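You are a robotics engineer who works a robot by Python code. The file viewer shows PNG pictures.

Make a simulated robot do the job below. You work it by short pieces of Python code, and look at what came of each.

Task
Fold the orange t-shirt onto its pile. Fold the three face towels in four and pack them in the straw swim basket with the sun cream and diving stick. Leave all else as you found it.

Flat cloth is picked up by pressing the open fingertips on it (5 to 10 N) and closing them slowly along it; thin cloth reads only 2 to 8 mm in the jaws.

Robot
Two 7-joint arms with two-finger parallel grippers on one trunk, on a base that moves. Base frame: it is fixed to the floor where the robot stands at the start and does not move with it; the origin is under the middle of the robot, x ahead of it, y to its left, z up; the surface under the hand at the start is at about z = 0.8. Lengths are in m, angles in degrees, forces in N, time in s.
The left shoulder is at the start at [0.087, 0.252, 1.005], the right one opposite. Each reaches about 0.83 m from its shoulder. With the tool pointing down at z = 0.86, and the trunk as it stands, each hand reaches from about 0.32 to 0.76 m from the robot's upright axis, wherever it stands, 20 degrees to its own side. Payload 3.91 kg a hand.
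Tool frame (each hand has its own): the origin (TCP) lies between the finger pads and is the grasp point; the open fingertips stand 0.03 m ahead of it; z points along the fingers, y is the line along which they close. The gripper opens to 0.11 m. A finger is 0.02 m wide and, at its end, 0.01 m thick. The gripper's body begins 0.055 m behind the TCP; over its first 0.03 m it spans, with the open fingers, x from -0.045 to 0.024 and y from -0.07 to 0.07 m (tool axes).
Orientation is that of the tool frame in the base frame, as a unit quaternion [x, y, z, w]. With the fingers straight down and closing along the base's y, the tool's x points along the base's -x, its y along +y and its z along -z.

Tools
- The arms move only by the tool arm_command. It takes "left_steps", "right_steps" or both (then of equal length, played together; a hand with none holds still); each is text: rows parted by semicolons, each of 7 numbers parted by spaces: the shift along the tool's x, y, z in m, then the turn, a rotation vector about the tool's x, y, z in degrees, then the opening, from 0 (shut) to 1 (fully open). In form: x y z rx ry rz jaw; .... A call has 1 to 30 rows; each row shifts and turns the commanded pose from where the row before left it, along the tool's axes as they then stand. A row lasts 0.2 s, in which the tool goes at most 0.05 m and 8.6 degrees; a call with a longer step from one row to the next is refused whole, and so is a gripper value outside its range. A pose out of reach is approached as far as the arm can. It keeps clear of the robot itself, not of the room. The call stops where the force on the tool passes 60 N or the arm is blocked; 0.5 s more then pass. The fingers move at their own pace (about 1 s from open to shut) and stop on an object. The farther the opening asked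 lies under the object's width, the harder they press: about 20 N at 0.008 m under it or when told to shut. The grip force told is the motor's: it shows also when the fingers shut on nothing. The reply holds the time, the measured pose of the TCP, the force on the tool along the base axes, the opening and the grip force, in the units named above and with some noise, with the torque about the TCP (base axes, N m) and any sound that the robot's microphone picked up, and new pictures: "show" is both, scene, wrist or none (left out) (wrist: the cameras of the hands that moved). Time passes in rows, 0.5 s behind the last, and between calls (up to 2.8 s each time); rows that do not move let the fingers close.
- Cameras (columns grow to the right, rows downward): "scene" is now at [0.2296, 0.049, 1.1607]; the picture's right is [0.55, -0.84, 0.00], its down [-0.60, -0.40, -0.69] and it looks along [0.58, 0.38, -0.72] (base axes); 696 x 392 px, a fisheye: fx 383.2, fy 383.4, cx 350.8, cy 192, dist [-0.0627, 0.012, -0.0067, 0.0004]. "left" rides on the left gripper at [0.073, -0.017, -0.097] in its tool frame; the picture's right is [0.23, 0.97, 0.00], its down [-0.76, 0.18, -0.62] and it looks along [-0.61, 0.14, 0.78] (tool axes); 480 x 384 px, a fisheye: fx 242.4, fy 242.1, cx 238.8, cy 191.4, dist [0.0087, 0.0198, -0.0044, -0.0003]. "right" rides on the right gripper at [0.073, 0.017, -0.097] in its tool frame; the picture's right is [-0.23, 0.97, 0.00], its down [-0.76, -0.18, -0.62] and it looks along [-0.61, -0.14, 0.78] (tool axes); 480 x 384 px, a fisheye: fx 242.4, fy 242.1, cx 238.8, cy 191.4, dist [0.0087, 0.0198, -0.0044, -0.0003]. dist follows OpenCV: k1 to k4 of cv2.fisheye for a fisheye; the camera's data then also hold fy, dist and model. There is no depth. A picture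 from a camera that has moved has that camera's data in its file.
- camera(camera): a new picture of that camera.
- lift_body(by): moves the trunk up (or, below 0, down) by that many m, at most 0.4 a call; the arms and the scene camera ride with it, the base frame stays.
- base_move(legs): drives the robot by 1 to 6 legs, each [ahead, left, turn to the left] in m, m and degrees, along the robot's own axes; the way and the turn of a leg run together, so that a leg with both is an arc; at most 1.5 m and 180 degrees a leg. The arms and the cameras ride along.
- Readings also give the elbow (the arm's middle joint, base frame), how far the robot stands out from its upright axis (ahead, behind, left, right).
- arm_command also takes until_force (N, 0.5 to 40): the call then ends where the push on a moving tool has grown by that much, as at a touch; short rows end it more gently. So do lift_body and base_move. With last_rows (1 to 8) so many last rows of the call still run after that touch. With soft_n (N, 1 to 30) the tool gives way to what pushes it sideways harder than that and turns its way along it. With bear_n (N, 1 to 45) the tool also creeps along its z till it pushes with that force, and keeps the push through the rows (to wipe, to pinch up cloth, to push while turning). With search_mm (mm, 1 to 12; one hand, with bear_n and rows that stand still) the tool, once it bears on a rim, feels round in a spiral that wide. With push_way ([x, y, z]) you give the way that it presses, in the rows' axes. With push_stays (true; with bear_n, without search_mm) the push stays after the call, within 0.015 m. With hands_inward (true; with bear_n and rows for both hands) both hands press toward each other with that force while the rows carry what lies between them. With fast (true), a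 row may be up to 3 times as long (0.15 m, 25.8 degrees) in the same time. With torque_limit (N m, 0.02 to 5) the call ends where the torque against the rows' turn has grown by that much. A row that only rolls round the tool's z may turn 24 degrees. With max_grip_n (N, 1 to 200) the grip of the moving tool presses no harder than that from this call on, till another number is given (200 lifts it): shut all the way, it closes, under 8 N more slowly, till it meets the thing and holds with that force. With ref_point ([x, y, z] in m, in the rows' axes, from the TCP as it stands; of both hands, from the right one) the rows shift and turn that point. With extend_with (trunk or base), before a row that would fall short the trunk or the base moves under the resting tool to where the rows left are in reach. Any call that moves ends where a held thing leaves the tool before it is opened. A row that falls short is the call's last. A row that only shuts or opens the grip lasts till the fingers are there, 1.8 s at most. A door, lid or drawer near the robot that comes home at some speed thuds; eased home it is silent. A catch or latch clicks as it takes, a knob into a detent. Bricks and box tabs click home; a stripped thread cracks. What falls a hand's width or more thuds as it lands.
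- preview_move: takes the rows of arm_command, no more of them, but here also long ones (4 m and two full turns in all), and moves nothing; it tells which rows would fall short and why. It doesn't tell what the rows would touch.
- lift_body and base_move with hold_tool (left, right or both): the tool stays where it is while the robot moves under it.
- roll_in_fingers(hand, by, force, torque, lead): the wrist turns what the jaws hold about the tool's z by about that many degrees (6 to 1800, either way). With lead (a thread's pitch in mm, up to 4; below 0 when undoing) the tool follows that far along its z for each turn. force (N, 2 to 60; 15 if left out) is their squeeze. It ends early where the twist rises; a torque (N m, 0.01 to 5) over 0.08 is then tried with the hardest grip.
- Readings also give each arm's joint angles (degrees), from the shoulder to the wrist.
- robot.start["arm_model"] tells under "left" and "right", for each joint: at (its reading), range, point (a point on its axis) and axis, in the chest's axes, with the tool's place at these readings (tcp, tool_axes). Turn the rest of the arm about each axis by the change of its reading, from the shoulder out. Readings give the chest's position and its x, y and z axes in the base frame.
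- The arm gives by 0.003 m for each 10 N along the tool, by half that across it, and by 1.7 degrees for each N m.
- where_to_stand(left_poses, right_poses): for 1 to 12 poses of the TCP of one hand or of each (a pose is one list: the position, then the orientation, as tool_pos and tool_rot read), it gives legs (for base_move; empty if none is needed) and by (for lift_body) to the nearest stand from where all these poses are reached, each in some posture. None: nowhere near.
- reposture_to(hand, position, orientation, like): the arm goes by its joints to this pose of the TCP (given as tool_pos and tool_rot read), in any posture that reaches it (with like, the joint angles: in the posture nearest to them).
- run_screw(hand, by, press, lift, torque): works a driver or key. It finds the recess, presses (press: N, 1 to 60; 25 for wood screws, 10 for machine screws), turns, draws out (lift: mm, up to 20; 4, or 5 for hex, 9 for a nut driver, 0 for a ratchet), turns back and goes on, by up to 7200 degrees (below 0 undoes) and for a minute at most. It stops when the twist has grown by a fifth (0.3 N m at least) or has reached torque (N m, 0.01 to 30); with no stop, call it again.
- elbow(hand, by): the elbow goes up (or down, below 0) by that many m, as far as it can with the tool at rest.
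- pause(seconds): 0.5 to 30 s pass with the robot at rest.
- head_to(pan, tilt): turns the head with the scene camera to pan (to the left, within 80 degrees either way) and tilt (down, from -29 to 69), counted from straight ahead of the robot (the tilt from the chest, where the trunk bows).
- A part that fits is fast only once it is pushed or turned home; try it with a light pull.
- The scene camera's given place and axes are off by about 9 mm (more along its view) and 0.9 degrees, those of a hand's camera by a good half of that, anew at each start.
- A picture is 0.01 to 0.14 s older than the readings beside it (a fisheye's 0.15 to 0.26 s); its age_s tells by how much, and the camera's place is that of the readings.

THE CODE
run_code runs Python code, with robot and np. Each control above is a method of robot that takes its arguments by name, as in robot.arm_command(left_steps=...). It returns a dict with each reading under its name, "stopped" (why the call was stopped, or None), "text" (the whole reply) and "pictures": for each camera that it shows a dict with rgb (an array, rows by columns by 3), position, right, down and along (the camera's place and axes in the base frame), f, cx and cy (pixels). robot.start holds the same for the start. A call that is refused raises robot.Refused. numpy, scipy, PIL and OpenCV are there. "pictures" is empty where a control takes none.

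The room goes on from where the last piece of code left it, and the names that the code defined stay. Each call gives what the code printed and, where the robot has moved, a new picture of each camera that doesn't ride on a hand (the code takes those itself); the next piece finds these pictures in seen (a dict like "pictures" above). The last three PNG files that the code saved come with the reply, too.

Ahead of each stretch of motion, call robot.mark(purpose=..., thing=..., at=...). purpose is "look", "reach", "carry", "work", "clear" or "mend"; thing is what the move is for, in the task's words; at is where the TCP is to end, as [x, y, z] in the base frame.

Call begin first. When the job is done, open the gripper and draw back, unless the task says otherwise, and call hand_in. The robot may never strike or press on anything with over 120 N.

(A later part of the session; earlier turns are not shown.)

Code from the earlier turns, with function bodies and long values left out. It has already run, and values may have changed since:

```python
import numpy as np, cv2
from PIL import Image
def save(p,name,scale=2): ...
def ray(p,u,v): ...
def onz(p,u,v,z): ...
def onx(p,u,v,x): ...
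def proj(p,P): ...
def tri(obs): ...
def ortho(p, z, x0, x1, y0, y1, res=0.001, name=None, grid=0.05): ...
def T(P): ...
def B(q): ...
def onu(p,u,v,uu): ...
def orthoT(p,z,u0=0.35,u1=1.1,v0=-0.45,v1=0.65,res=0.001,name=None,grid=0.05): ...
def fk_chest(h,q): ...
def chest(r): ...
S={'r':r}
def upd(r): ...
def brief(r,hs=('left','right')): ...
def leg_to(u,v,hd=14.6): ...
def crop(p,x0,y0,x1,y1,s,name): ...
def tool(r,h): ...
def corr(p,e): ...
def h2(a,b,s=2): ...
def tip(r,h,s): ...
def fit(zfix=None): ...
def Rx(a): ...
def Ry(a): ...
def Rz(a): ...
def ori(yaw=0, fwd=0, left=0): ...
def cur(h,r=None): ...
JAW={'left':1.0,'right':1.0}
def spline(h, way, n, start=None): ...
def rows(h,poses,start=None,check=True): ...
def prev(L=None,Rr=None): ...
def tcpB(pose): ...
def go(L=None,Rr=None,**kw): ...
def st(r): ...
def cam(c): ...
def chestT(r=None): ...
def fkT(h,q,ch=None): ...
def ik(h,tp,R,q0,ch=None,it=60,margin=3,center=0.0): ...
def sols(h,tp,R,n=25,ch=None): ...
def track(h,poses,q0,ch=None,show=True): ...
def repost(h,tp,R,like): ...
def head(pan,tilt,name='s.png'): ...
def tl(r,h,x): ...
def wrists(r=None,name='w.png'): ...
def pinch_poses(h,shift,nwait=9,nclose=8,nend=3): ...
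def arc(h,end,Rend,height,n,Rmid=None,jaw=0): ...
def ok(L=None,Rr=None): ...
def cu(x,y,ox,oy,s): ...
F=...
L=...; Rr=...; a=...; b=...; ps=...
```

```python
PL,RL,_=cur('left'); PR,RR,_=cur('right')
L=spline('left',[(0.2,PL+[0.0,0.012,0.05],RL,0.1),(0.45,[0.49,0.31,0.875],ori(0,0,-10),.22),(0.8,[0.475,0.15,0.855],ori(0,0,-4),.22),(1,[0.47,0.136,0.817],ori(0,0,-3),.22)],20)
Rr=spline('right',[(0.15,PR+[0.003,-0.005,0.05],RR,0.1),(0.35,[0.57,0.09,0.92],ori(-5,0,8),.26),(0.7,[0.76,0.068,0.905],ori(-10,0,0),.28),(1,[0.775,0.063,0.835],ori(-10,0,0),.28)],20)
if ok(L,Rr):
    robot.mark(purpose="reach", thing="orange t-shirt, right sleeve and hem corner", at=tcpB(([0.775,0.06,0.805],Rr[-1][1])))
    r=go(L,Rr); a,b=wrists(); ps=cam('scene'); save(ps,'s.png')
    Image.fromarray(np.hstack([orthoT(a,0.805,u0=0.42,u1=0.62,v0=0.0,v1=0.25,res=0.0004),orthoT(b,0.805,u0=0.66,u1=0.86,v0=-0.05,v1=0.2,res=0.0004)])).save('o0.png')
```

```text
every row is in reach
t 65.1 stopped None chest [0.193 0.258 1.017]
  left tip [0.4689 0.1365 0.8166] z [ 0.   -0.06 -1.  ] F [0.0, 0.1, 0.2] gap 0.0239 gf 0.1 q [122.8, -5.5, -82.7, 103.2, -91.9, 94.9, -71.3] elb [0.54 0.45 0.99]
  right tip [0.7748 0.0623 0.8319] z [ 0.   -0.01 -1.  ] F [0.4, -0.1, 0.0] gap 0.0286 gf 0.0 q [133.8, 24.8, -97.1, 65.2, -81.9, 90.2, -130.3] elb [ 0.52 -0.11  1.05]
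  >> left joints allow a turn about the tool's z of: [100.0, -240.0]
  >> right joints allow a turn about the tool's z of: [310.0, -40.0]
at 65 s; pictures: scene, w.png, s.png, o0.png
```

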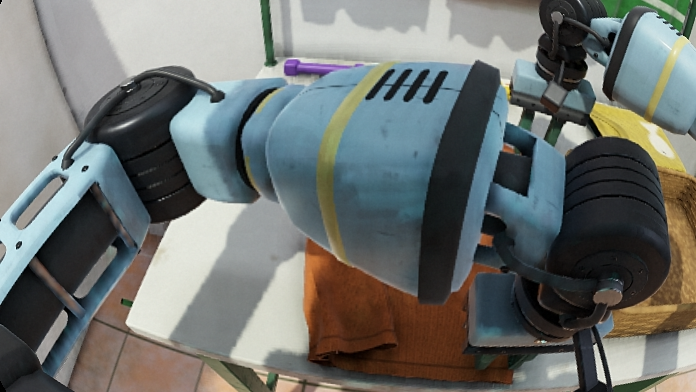

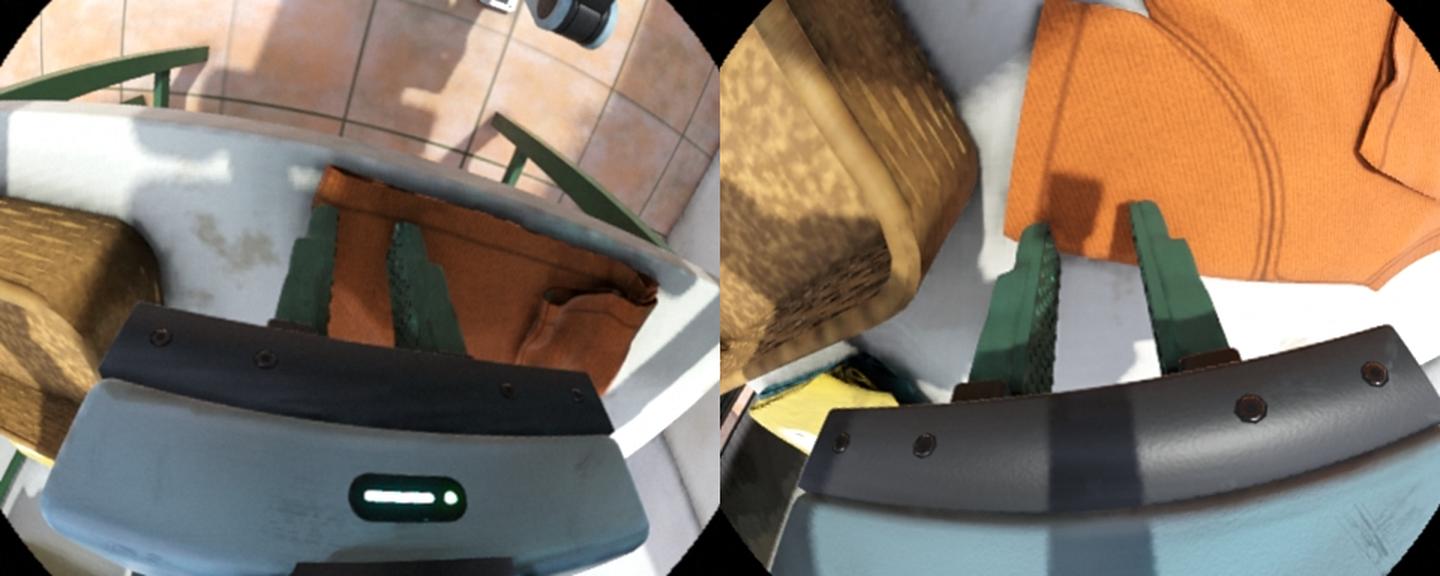

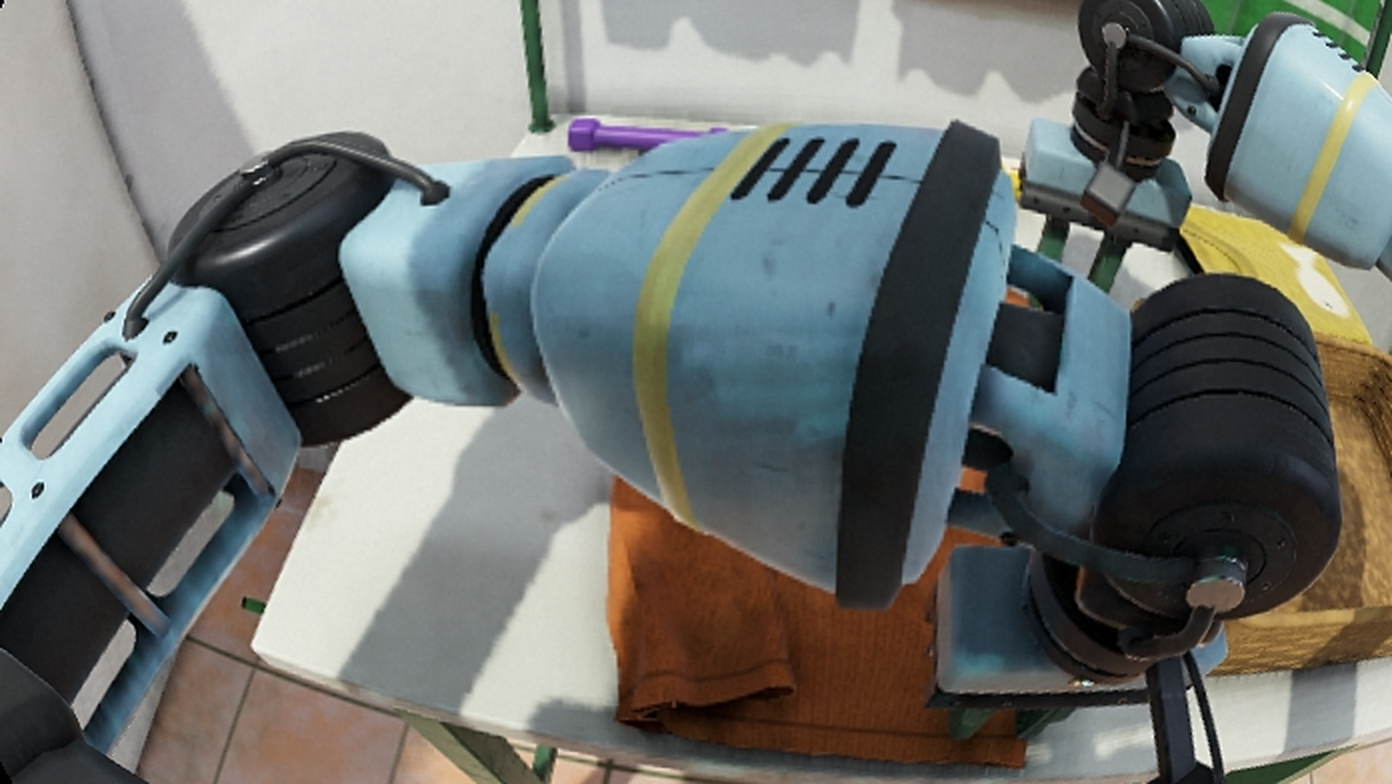

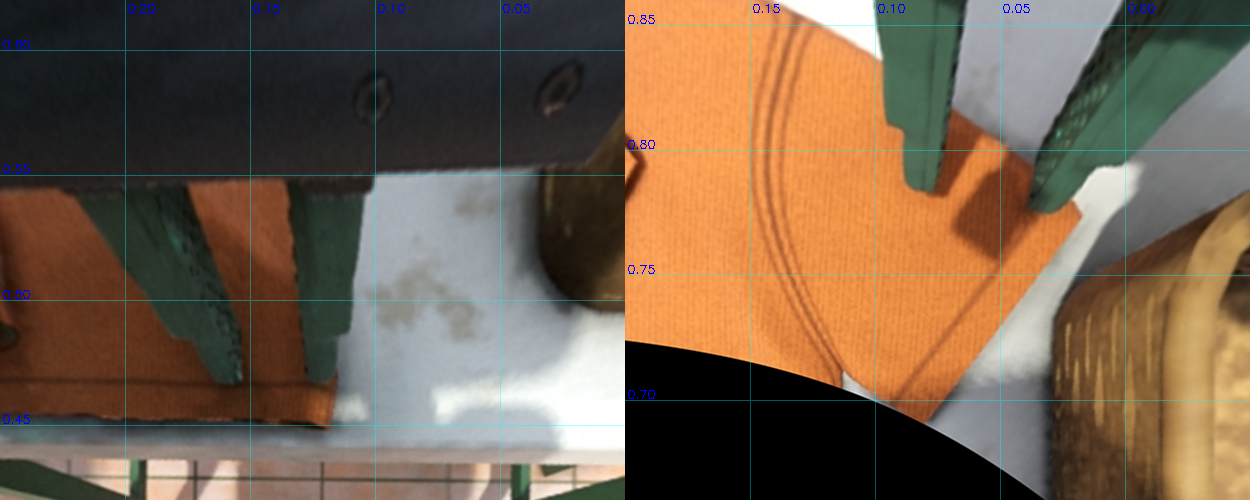

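```python
def pinch2(h,to,shift,napp=3,nwait=7,nclose=7,nend=3):
    P,R,_=cur(h); j=JAW[h]; to=P if to is None else np.array(to,float)
    out=[(P+(to-P)*(i+1)/napp,R,j) for i in range(napp)]+[(to,R,j)]*nwait
    nc=min(nclose,int(j*0.11/0.0033))
    for i in range(1,nclose+1):
        s=min(1,i/nc); out.append((to+np.array(shift)*s,R,j*(1-s)))
    return out+[out[-1]]*nend
L=pinch2('left',None,[0,0.010,0]); Rr=pinch2('right',[0.773,0.056,0.822],[0.002,0.012,0])
robot.mark(purpose="work", thing="orange t-shirt, pinch the right side", at=tcpB(([0.775,0.068,0.804],Rr[-1][1])))
r=go(L,Rr,bear_n=7); a,b=wrists()
```

```text
t 69.4 stopped None chest [0.193 0.258 1.017]
  left tip [0.4691 0.1446 0.8061] z [ 0.   -0.06 -1.  ] F [0.8, -2.0, 6.4] gap 0.0021 gf 14.1 q [121.8, -4.0, -83.7, 104.9, -92.8, 94.2, -71.2] elb [0.54 0.45 0.99]
  right tip [0.7748 0.0675 0.8029] z [ 0.   -0.01 -1.  ] F [1.4, -1.4, 7.5] gap 0.0047 gf 3.7 q [131.1, 24.5, -97.4, 65.7, -83.6, 87.5, -129.8] elb [ 0.52 -0.11  1.03]
  >> left joints allow a turn about the tool's z of: [100.0, -240.0]
  >> right joints allow a turn about the tool's z of: [300.0, -40.0]
at 69 s; pictures: scene, w.png
```

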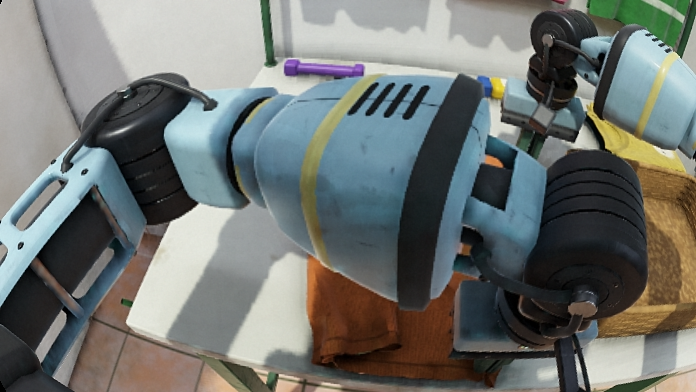

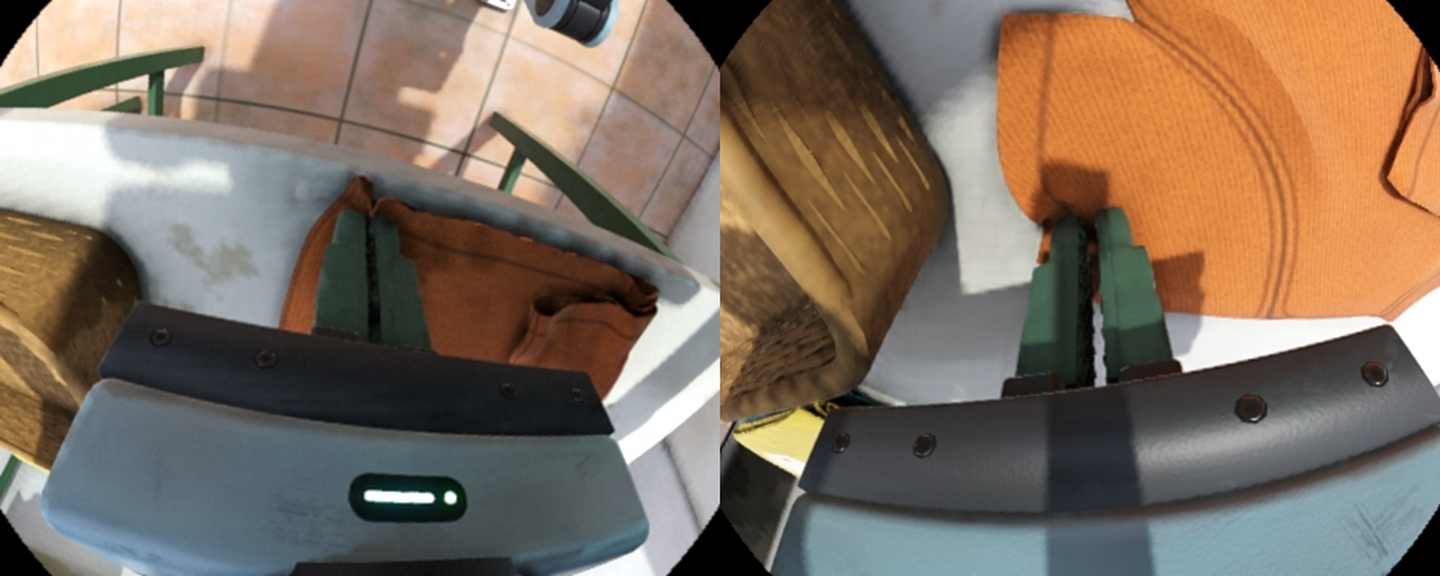

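```python
L=arc('left',[0.470,0.220,0.822],ori(0,0,-35),0.028,18)
Rr=arc('right',[0.778,0.290,0.830],ori(0,24,-10),0.08,18)
if ok(L,Rr):
    robot.mark(purpose="work", thing="orange t-shirt, fold the right side in", at=tcpB(Rr[-1]))
    r=go(L,Rr); a,b=wrists(); ps=cam('scene'); save(ps,'s.png')
    Image.fromarray(np.hstack([orthoT(p,0.808,u0=0.42,u1=0.95,v0=0.0,v1=0.42,res=0.0008) for p in (ps,a,b)])).save('o0.png')
```

```text
every row is in reach
t 73.4 stopped None chest [0.194 0.258 1.017]
  left tip [0.47   0.2211 0.8195] z [ 0.   -0.57 -0.82] F [0.2, 0.2, 0.1] gap 0.0021 gf 14.1 q [106.9, 28.3, -73.3, 134.1, -104.3, 72.8, -77.1] elb [0.51 0.64 0.92]
  right tip [0.7787 0.2904 0.8265] z [ 0.4  -0.15 -0.9 ] F [0.1, -0.2, -0.1] gap 0.0044 gf 2.5 q [135.2, -4.6, -102.3, 62.5, -100.9, 81.9, -114.0] elb [0.53 0.06 1.06]
  >> left joints allow a turn about the tool's z of: [100.0, -260.0]
  >> right joints allow a turn about the tool's z of: [290.0, -50.0]
at 74 s; pictures: scene, w.png, s.png, o0.png
```

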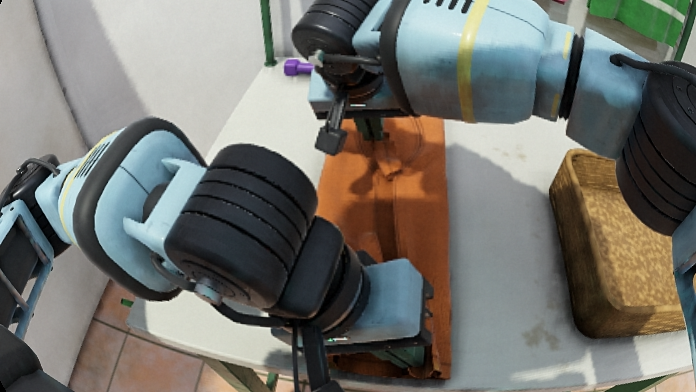

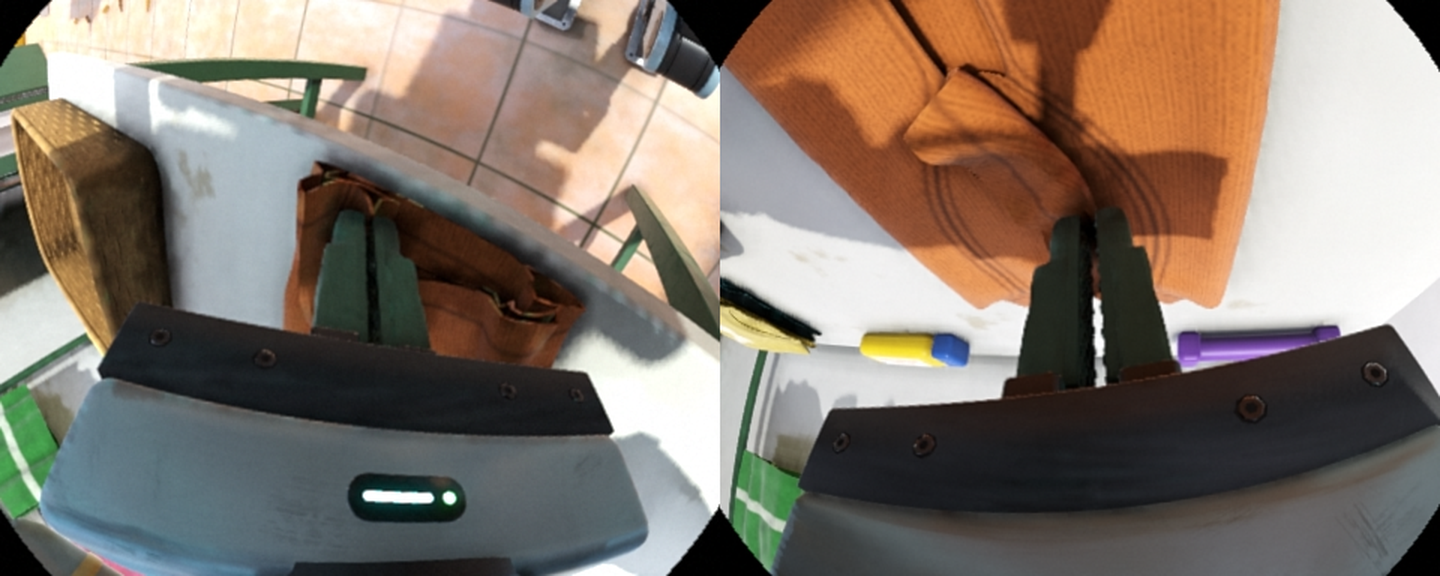

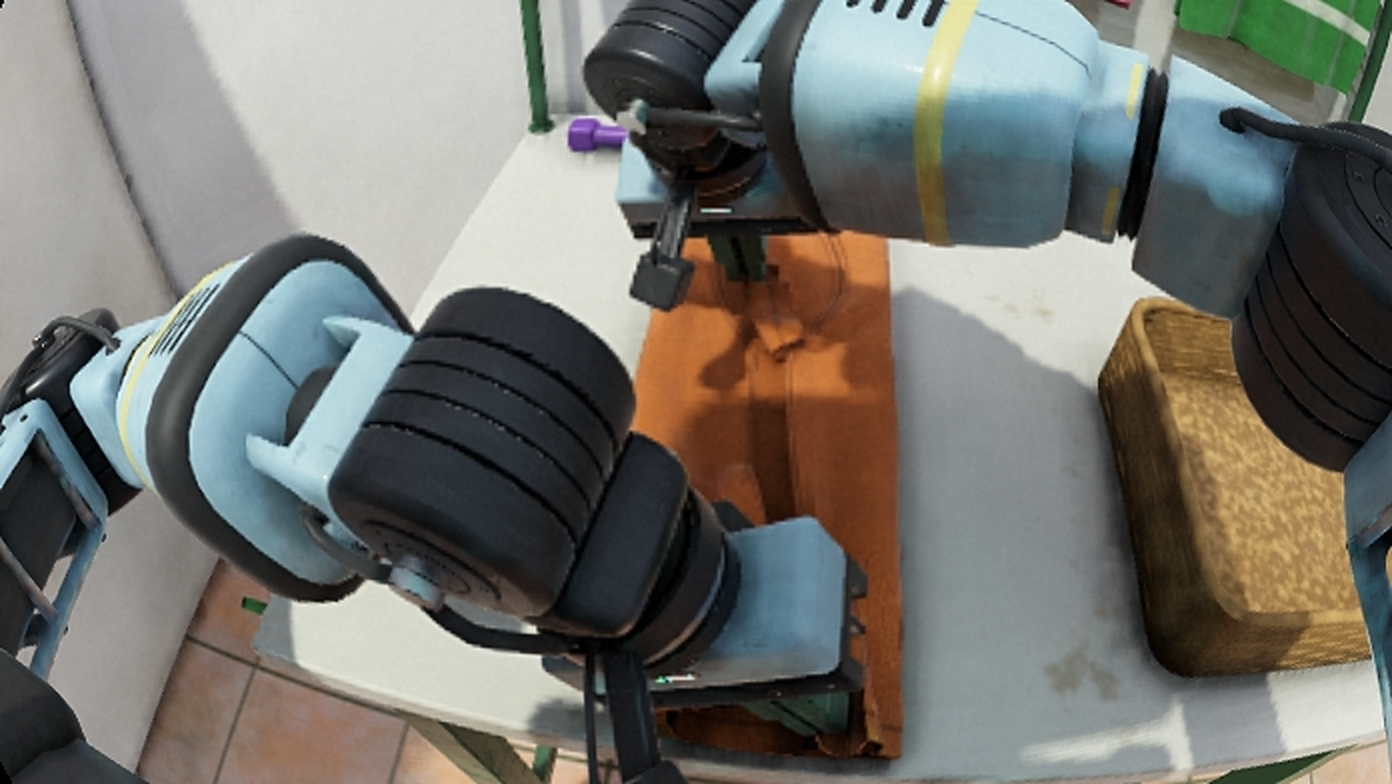

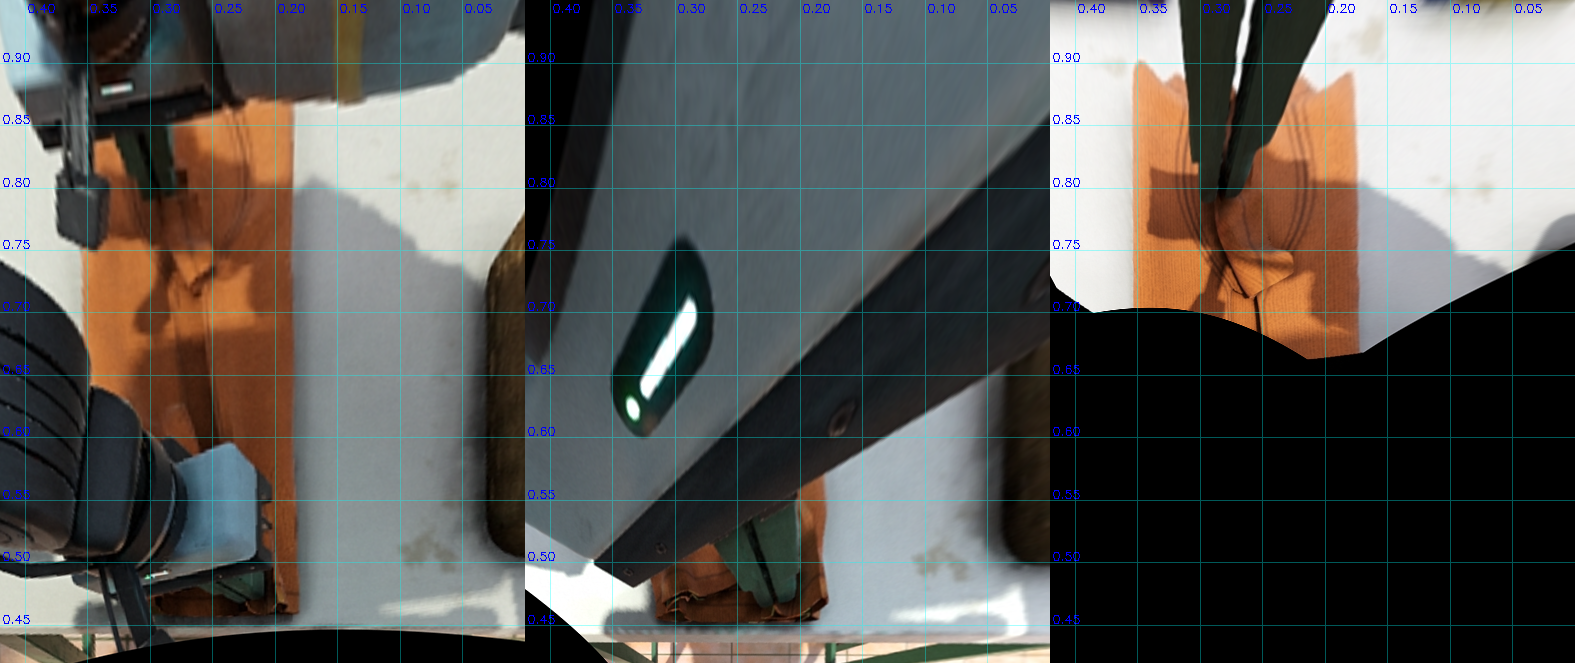

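```python
PL,RL,_=cur('left'); PR,RR,_=cur('right')
L=spline('left',[(0.3,[0.472,0.222,0.825],ori(0,0,-15),.22),(0.62,[0.474,0.262,0.825],ori(0,0,-8),.22),(1,[0.52,0.38,0.91],ori(0,5,-10),.28)],16)
Rr=spline('right',[(0.3,[0.778,0.293,0.828],ori(0,24,-5),.28),(0.62,[0.774,0.338,0.826],ori(0,24,8),.28),(0.8,[0.77,0.33,0.875],ori(0,24,12),.28),(1,[0.77,0.24,0.92],ori(0,24,12),.28)],16)
if ok(L,Rr):
    robot.mark(purpose="clear", thing="orange t-shirt", at=tcpB(Rr[-1]))
    r=go(L,Rr); a,b=wrists(); ps=cam('scene'); save(ps,'s.png')
    Image.fromarray(np.hstack([orthoT(p,0.808,u0=0.42,u1=0.95,v0=0.05,v1=0.47,res=0.0008) for p in (ps,a,b)])).save('o0.png')
```

```text
every row is in reach
t 77.9 stopped None chest [0.194 0.259 1.017]
  left tip [0.521  0.3802 0.9095] z [ 0.08 -0.18 -0.98] F [0.0, 0.0, -0.1] gap 0.0302 gf 0.2 q [125.4, 41.1, -65.2, 129.3, -78.5, 99.0, -89.7] elb [0.48 0.71 1.02]
  right tip [0.7703 0.2403 0.9203] z [ 0.4   0.19 -0.89] F [0.1, 0.1, -0.2] gap 0.0307 gf 0.0 q [139.6, 17.1, -91.1, 81.8, -94.3, 74.6, -111.0] elb [ 0.52 -0.06  1.08]
  >> left joints allow a turn about the tool's z of: [80.0, -270.0]
  >> right joints allow a turn about the tool's z of: [280.0, -60.0]
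at 78 s; pictures: scene, w.png, s.png, o0.png
```

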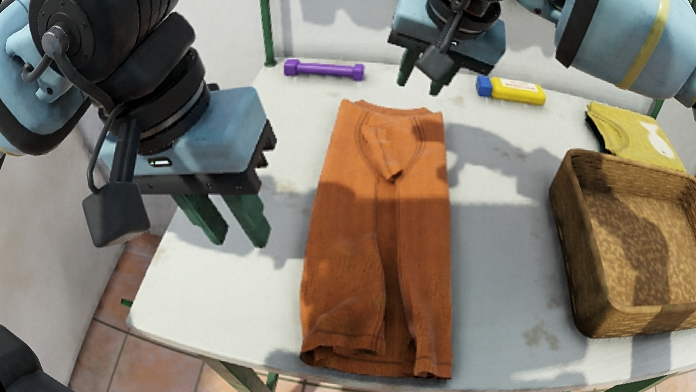

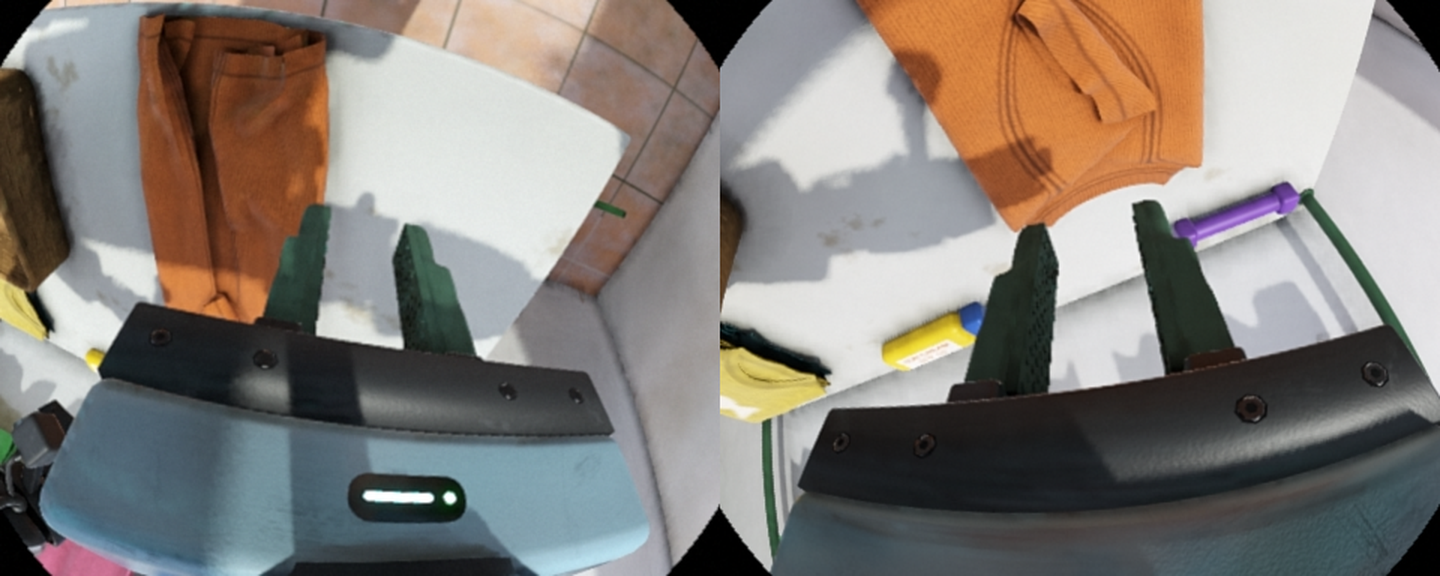

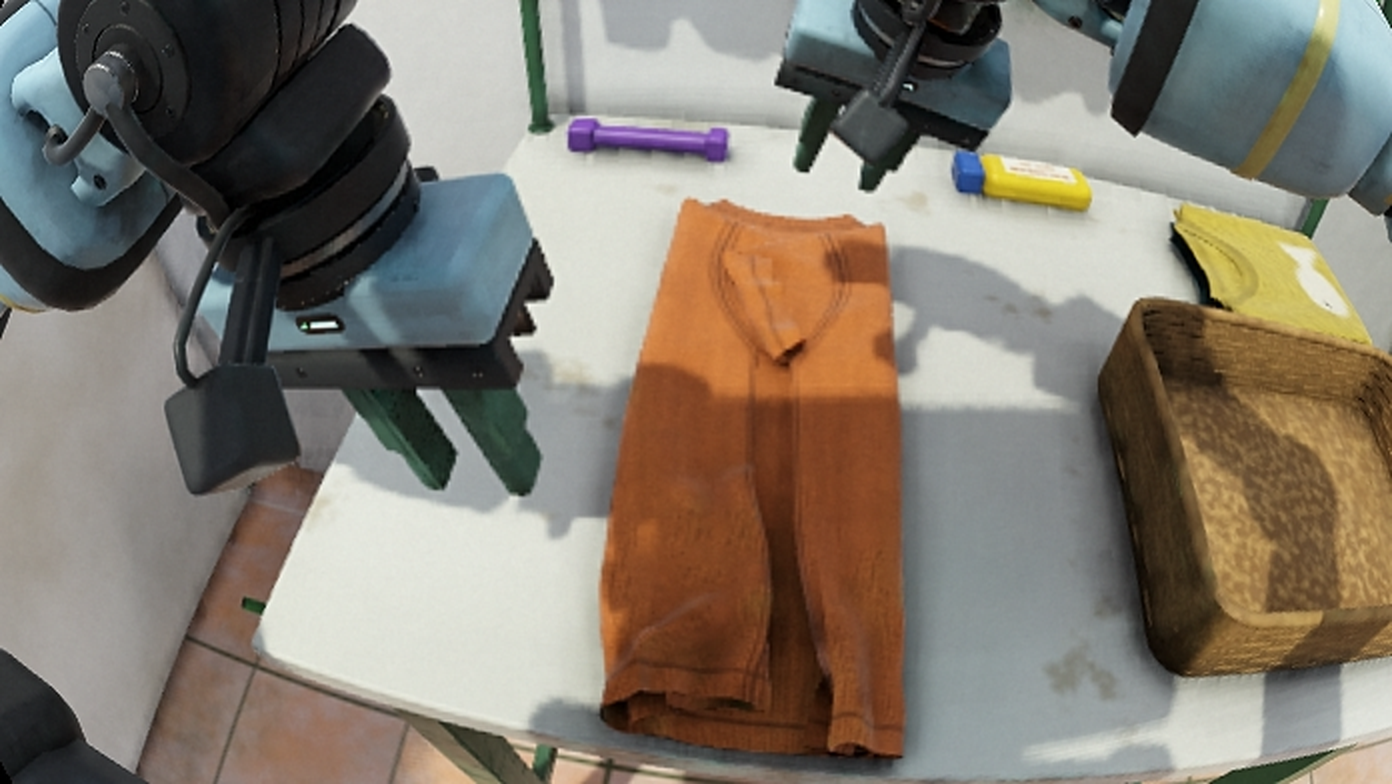

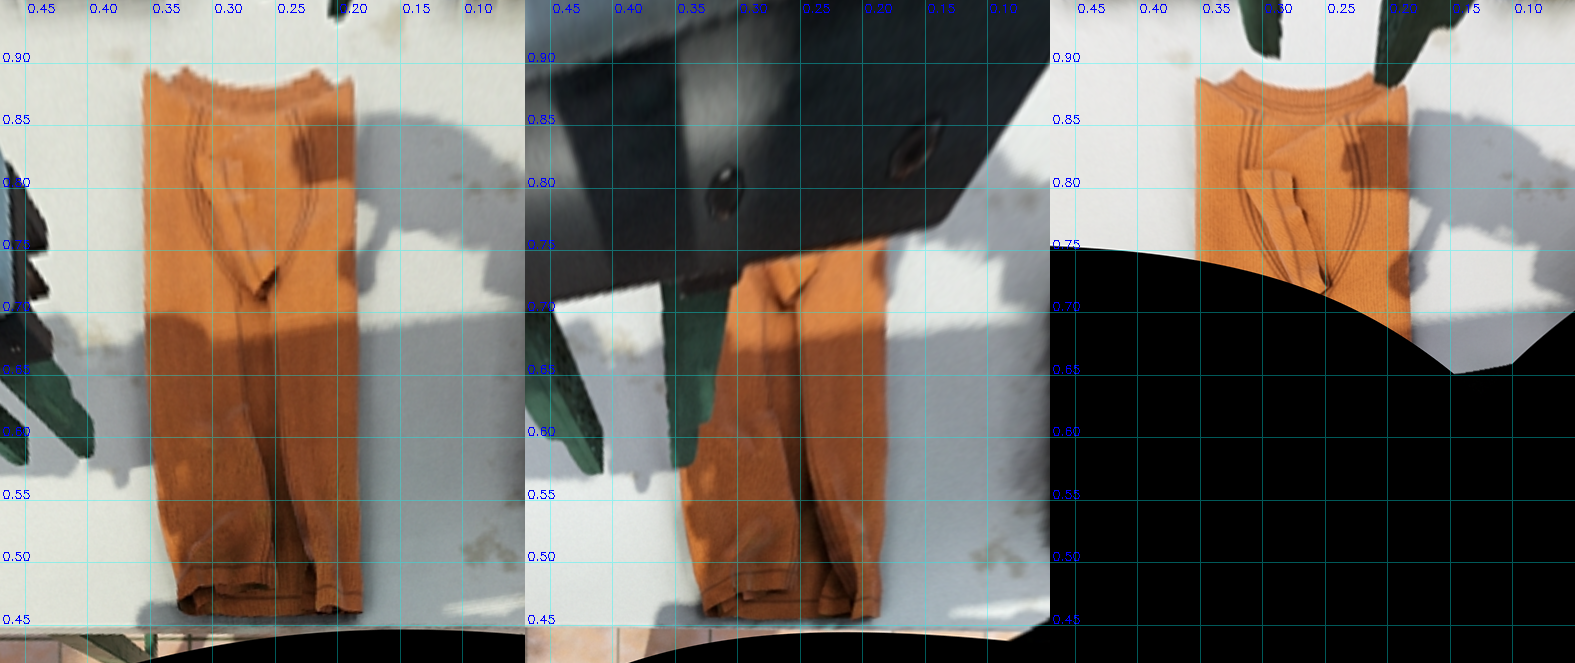

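```python
def seq(h,parts):
    out=[]; start=None
    for way,n in parts:
        p=spline(h,way,n,start); out+=p; start=p[-1]
    return out
RLh=ori(90,0,-24); RRh=ori(-90,0,24)
L=spline('left',[(0.75,[0.485,0.335,0.865],RLh,.3),(1,[0.483,0.319,0.828],RLh,.3)],16)
Rr=spline('right',[(0.75,[0.49,0.178,0.865],RRh,.3),(1,[0.482,0.192,0.822],RRh,.3)],16)
L2=[([0.495,0.315,0.806],RLh,0),([0.55,0.325,0.92],RLh,0),([0.67,0.33,0.97],ori(90,0,-28),0),([0.79,0.33,0.92],ori(90,6,-30),0),([0.845,0.33,0.835],ori(90,12,-32),0),([0.885,0.33,0.835],ori(90,22,-32),0)]
R2=[([0.495,0.198,0.806],RRh,0),([0.55,0.2,0.92],RRh,0),([0.67,0.2,0.97],ori(-90,0,28),0),([0.79,0.2,0.92],ori(-90,6,30),0),([0.845,0.2,0.835],ori(-90,12,32),0),([0.885,0.2,0.835],ori(-90,22,32),0)]
prev(L+L2,Rr+R2);
track('left',L[3::4]+L2,S['r']['left_joint angles']);
```

```text
every row is in reach
   [0.504 0.366 0.903] [128.  42. -70. 130. -75.  92. -60.] err 0.000 0.0 elb [0.48 0.71 1.03] wr [0.5  0.42 1.12]
   [0.491 0.35  0.887] [128.  44. -73. 133. -75.  83. -29.] err 0.000 0.0 elb [0.47 0.72 1.02] wr [0.5  0.42 1.09]
   [0.485 0.335 0.865] [125.  46. -76. 137. -81.  75.   2.] err 0.000 0.0 elb [0.47 0.73 1.01] wr [0.48 0.42 1.07]
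   [0.483 0.319 0.828] [121.  43. -80. 137. -89.  73.   4.] err 0.000 0.0 elb [0.48 0.71 0.99] wr [0.48 0.41 1.03]
   [0.495 0.315 0.806] [119.  42. -82. 135. -92.  72.   2.] err 0.000 0.0 elb [0.48 0.71 0.98] wr [0.49 0.4  1.01]
   [0.55  0.325 0.92 ] [130.  41. -74. 121. -73.  81.  -7.] err 0.000 0.0 elb [0.48 0.7  1.04] wr [0.55 0.41 1.12]
   [0.67 0.33 0.97] [133.  33. -73.  91. -70.  86. -27.] err 0.000 0.0 elb [0.5  0.67 1.05] wr [0.67 0.43 1.16]
   [0.79 0.33 0.92] [129.  24. -75.  66. -76.  80. -45.] err 0.000 0.0 elb [0.53 0.62 1.03] wr [0.77 0.44 1.11]
   [0.845 0.33  0.835] [121.  21. -77.  57. -81.  69. -53.] err 0.000 0.0 elb [0.53 0.6  0.98] wr [0.8  0.44 1.02]
   [0.885 0.33  0.835] [120.  19. -78.  55. -88.  59. -51.] err 0.000 0.0 elb [0.54 0.59 0.98] wr [0.8  0.44 1.01]
at 78 s; pictures: scene
```

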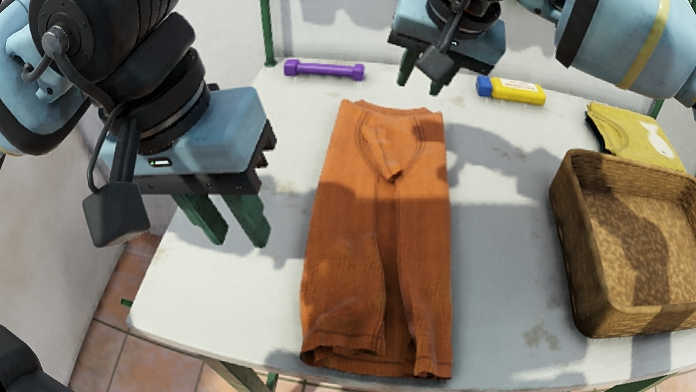

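```python
L=spline('left',[(0.75,[0.485,0.335,0.865],RLh,.3),(1,[0.483,0.318,0.828],RLh,.3)],16)
Rr=spline('right',[(0.75,[0.49,0.18,0.865],RRh,.3),(1,[0.482,0.195,0.823],RRh,.3)],16)
if ok(L,Rr):
    robot.mark(purpose="reach", thing="orange t-shirt, hem corners", at=tcpB(L[-1]))
    r=go(L,Rr); a,b=wrists(); ps=cam('scene'); save(ps,'s.png')
```

```text
every row is in reach
t 81.6 stopped None chest [0.194 0.258 1.017]
  left tip [0.4832 0.3169 0.8276] z [ 0.01 -0.4  -0.91] F [0.3, 0.0, -0.1] gap 0.033 gf 0.1 q [116.4, 41.9, -75.4, 137.1, -90.7, 77.0, 5.0] elb [0.48 0.71 0.97]
  right tip [0.4821 0.1953 0.8224] z [ 0.    0.4  -0.92] F [-0.1, 0.1, -0.2] gap 0.0338 gf 0.1 q [132.4, 43.2, -93.2, 136.8, -87.0, 63.6, 3.5] elb [ 0.47 -0.2   1.03]
  >> left joints allow a turn about the tool's z of: [170.0, -160.0]
  >> right joints allow a turn about the tool's z of: [170.0, -170.0]
at 82 s; pictures: scene, w.png, s.png
```

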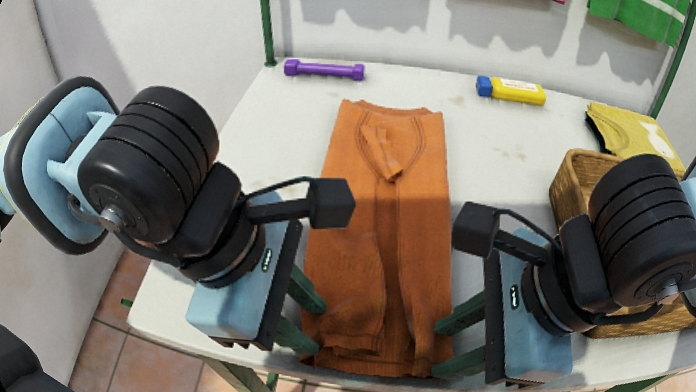

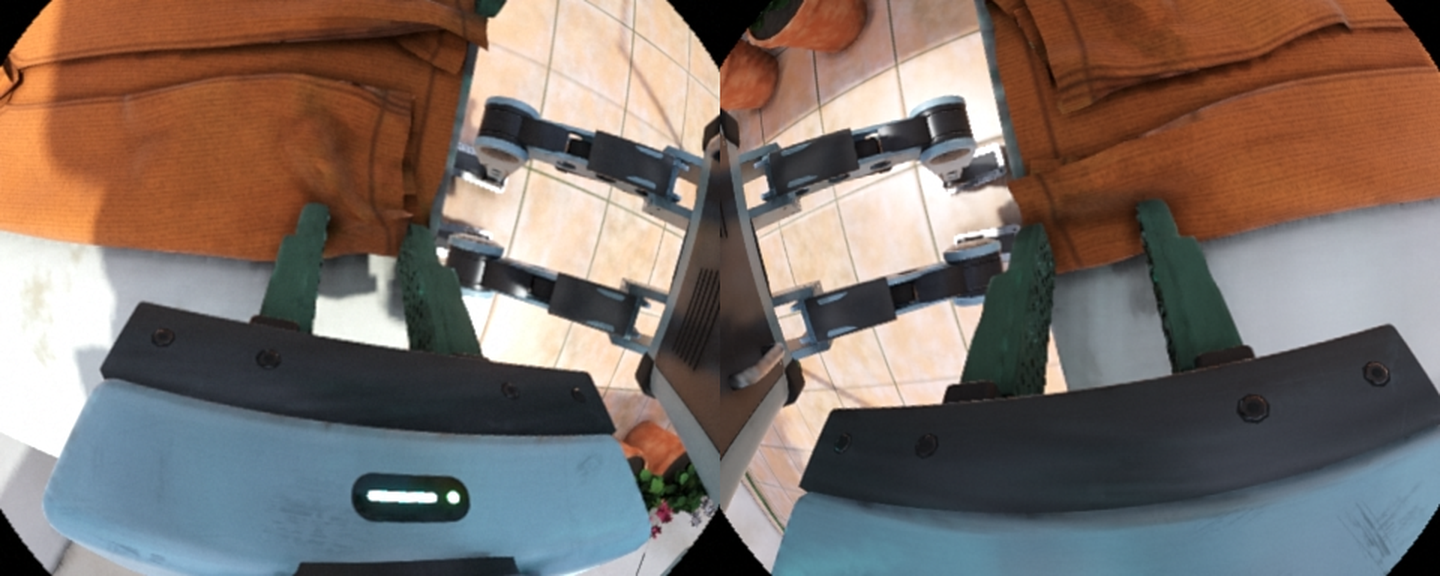

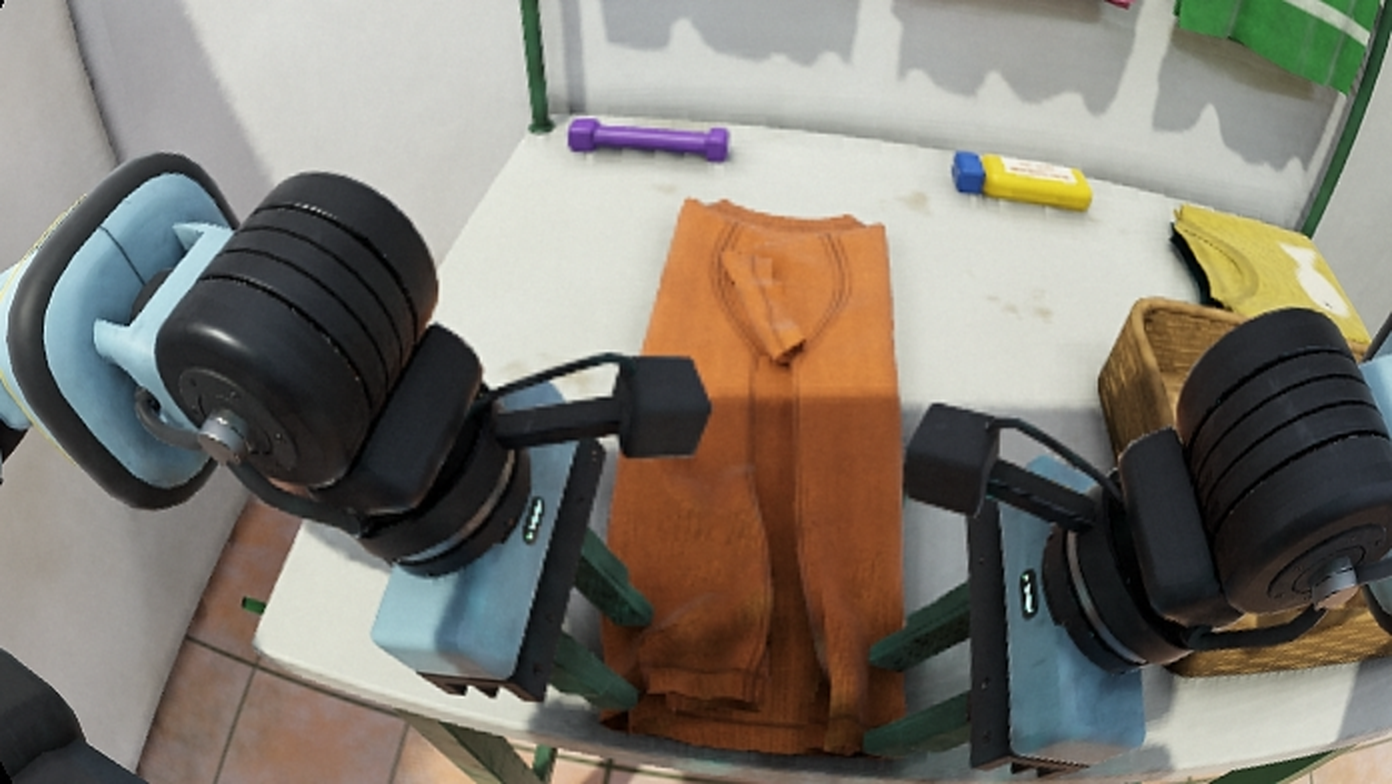

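```python
PL,RL,_=cur('left'); PR,RR,_=cur('right')
L=pinch2('left',PL+[0.002,0,-0.004],[0.012,0,0],napp=2,nwait=8,nclose=8); Rr=pinch2('right',PR+[0.003,0,-0.003],[0.012,0,0],napp=2,nwait=8,nclose=8)
robot.mark(purpose="work", thing="orange t-shirt, pinch the hem", at=tcpB(([0.497,0.31,0.81],RL)))
r=go(L,Rr,bear_n=8); a,b=wrists(); ps=cam('scene'); save(ps,'s.png')
```

```text
t 86.3 stopped None chest [0.192 0.258 1.017]
  left tip [0.4966 0.31   0.8115] z [ 0.01 -0.41 -0.91] F [-2.4, -0.6, 9.3] gap 0.0031 gf 20.1 q [114.2, 40.8, -76.8, 134.1, -93.4, 76.1, 2.6] elb [0.48 0.7  0.96]
  right tip [0.496  0.203  0.8057] z [ 0.01  0.41 -0.91] F [-1.6, -0.8, 8.7] gap 0.0047 gf 5.6 q [129.7, 41.6, -94.3, 133.9, -90.0, 62.5, 2.1] elb [ 0.47 -0.19  1.02]
  >> left joints allow a turn about the tool's z of: [170.0, -170.0]
  >> right joints allow a turn about the tool's z of: [170.0, -170.0]
at 86 s; pictures: scene, w.png, s.png
```

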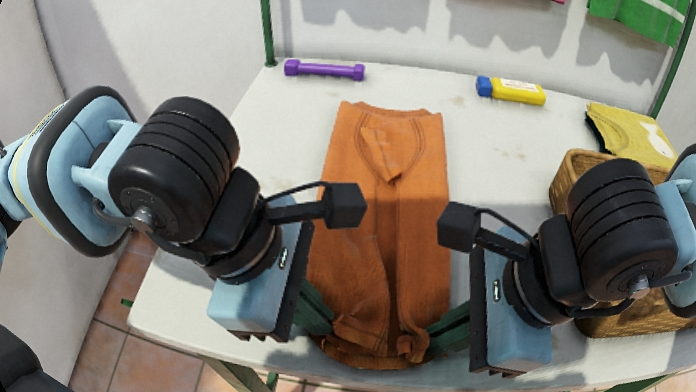

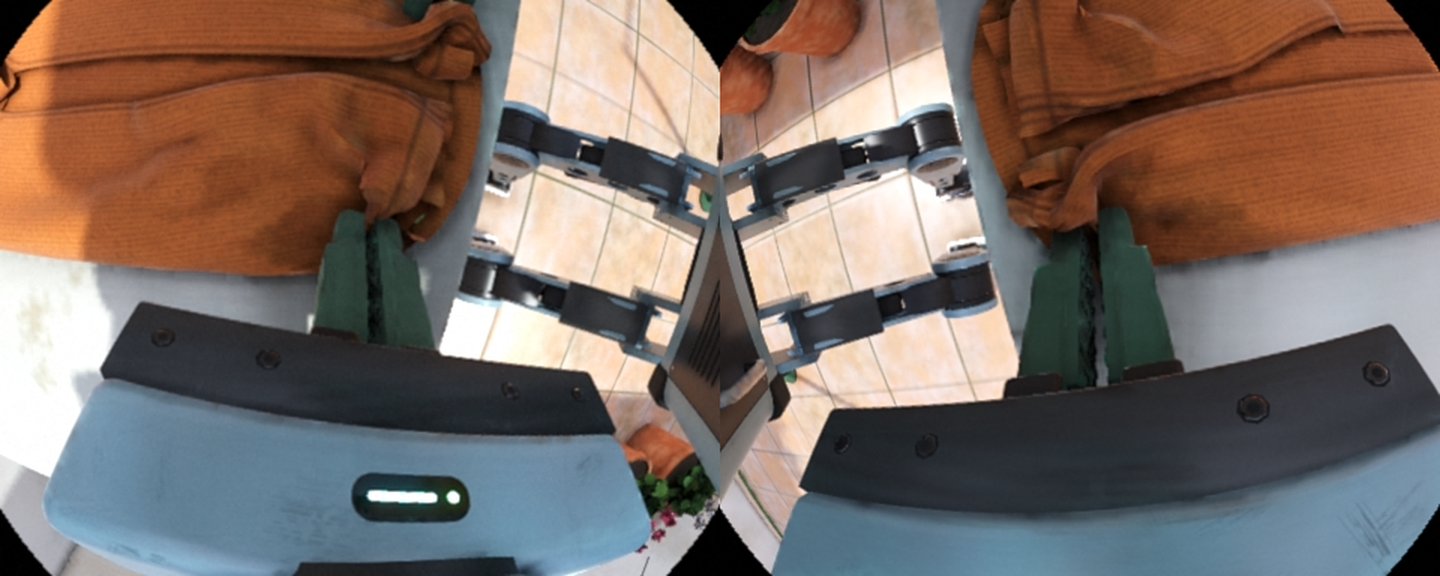

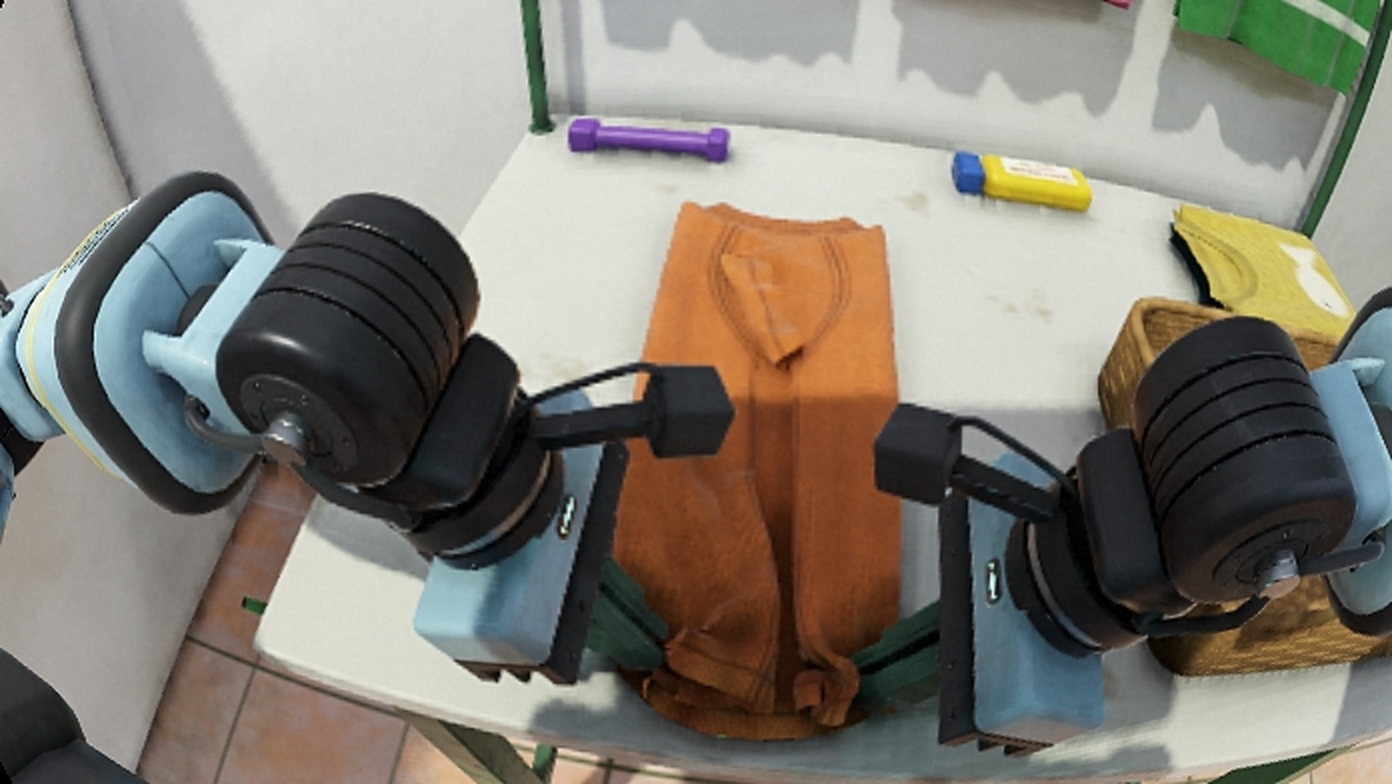

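```python
L=arc('left',[0.835,0.329,0.840],ori(90,10,-30),0.135,24)
Rr=arc('right',[0.835,0.204,0.838],ori(-90,10,30),0.135,24)
if ok(L,Rr):
    robot.mark(purpose="work", thing="orange t-shirt, fold in half", at=tcpB(L[-1]))
    r=go(L,Rr); a,b=wrists(); ps=cam('scene'); save(ps,'s.png')
    Image.fromarray(np.hstack([orthoT(p,0.812,u0=0.55,u1=1.0,v0=0.08,v1=0.45,res=0.0008) for p in (ps,a,b)])).save('o0.png')
```

```text
every row is in reach
t 91.6 stopped None chest [0.194 0.258 1.015]
  left tip [0.8357 0.3295 0.8365] z [ 0.17 -0.49 -0.85] F [0.2, -1.7, 0.4] gap 0.0031 gf 20.5 q [118.3, 19.4, -69.7, 57.4, -87.5, 75.0, -52.5] elb [0.53 0.59 0.97]
  right tip [0.8371 0.2052 0.8325] z [ 0.17  0.49 -0.86] F [0.2, 0.9, 0.2] gap 0.0044 gf 5.7 q [124.9, 16.3, -84.8, 53.3, -75.1, 68.3, -54.1] elb [ 0.54 -0.06  1.  ]
  >> left joints allow a turn about the tool's z of: [120.0, -220.0]
  >> right joints allow a turn about the tool's z of: [230.0, -110.0]
at 92 s; pictures: scene, w.png, s.png, o0.png
```

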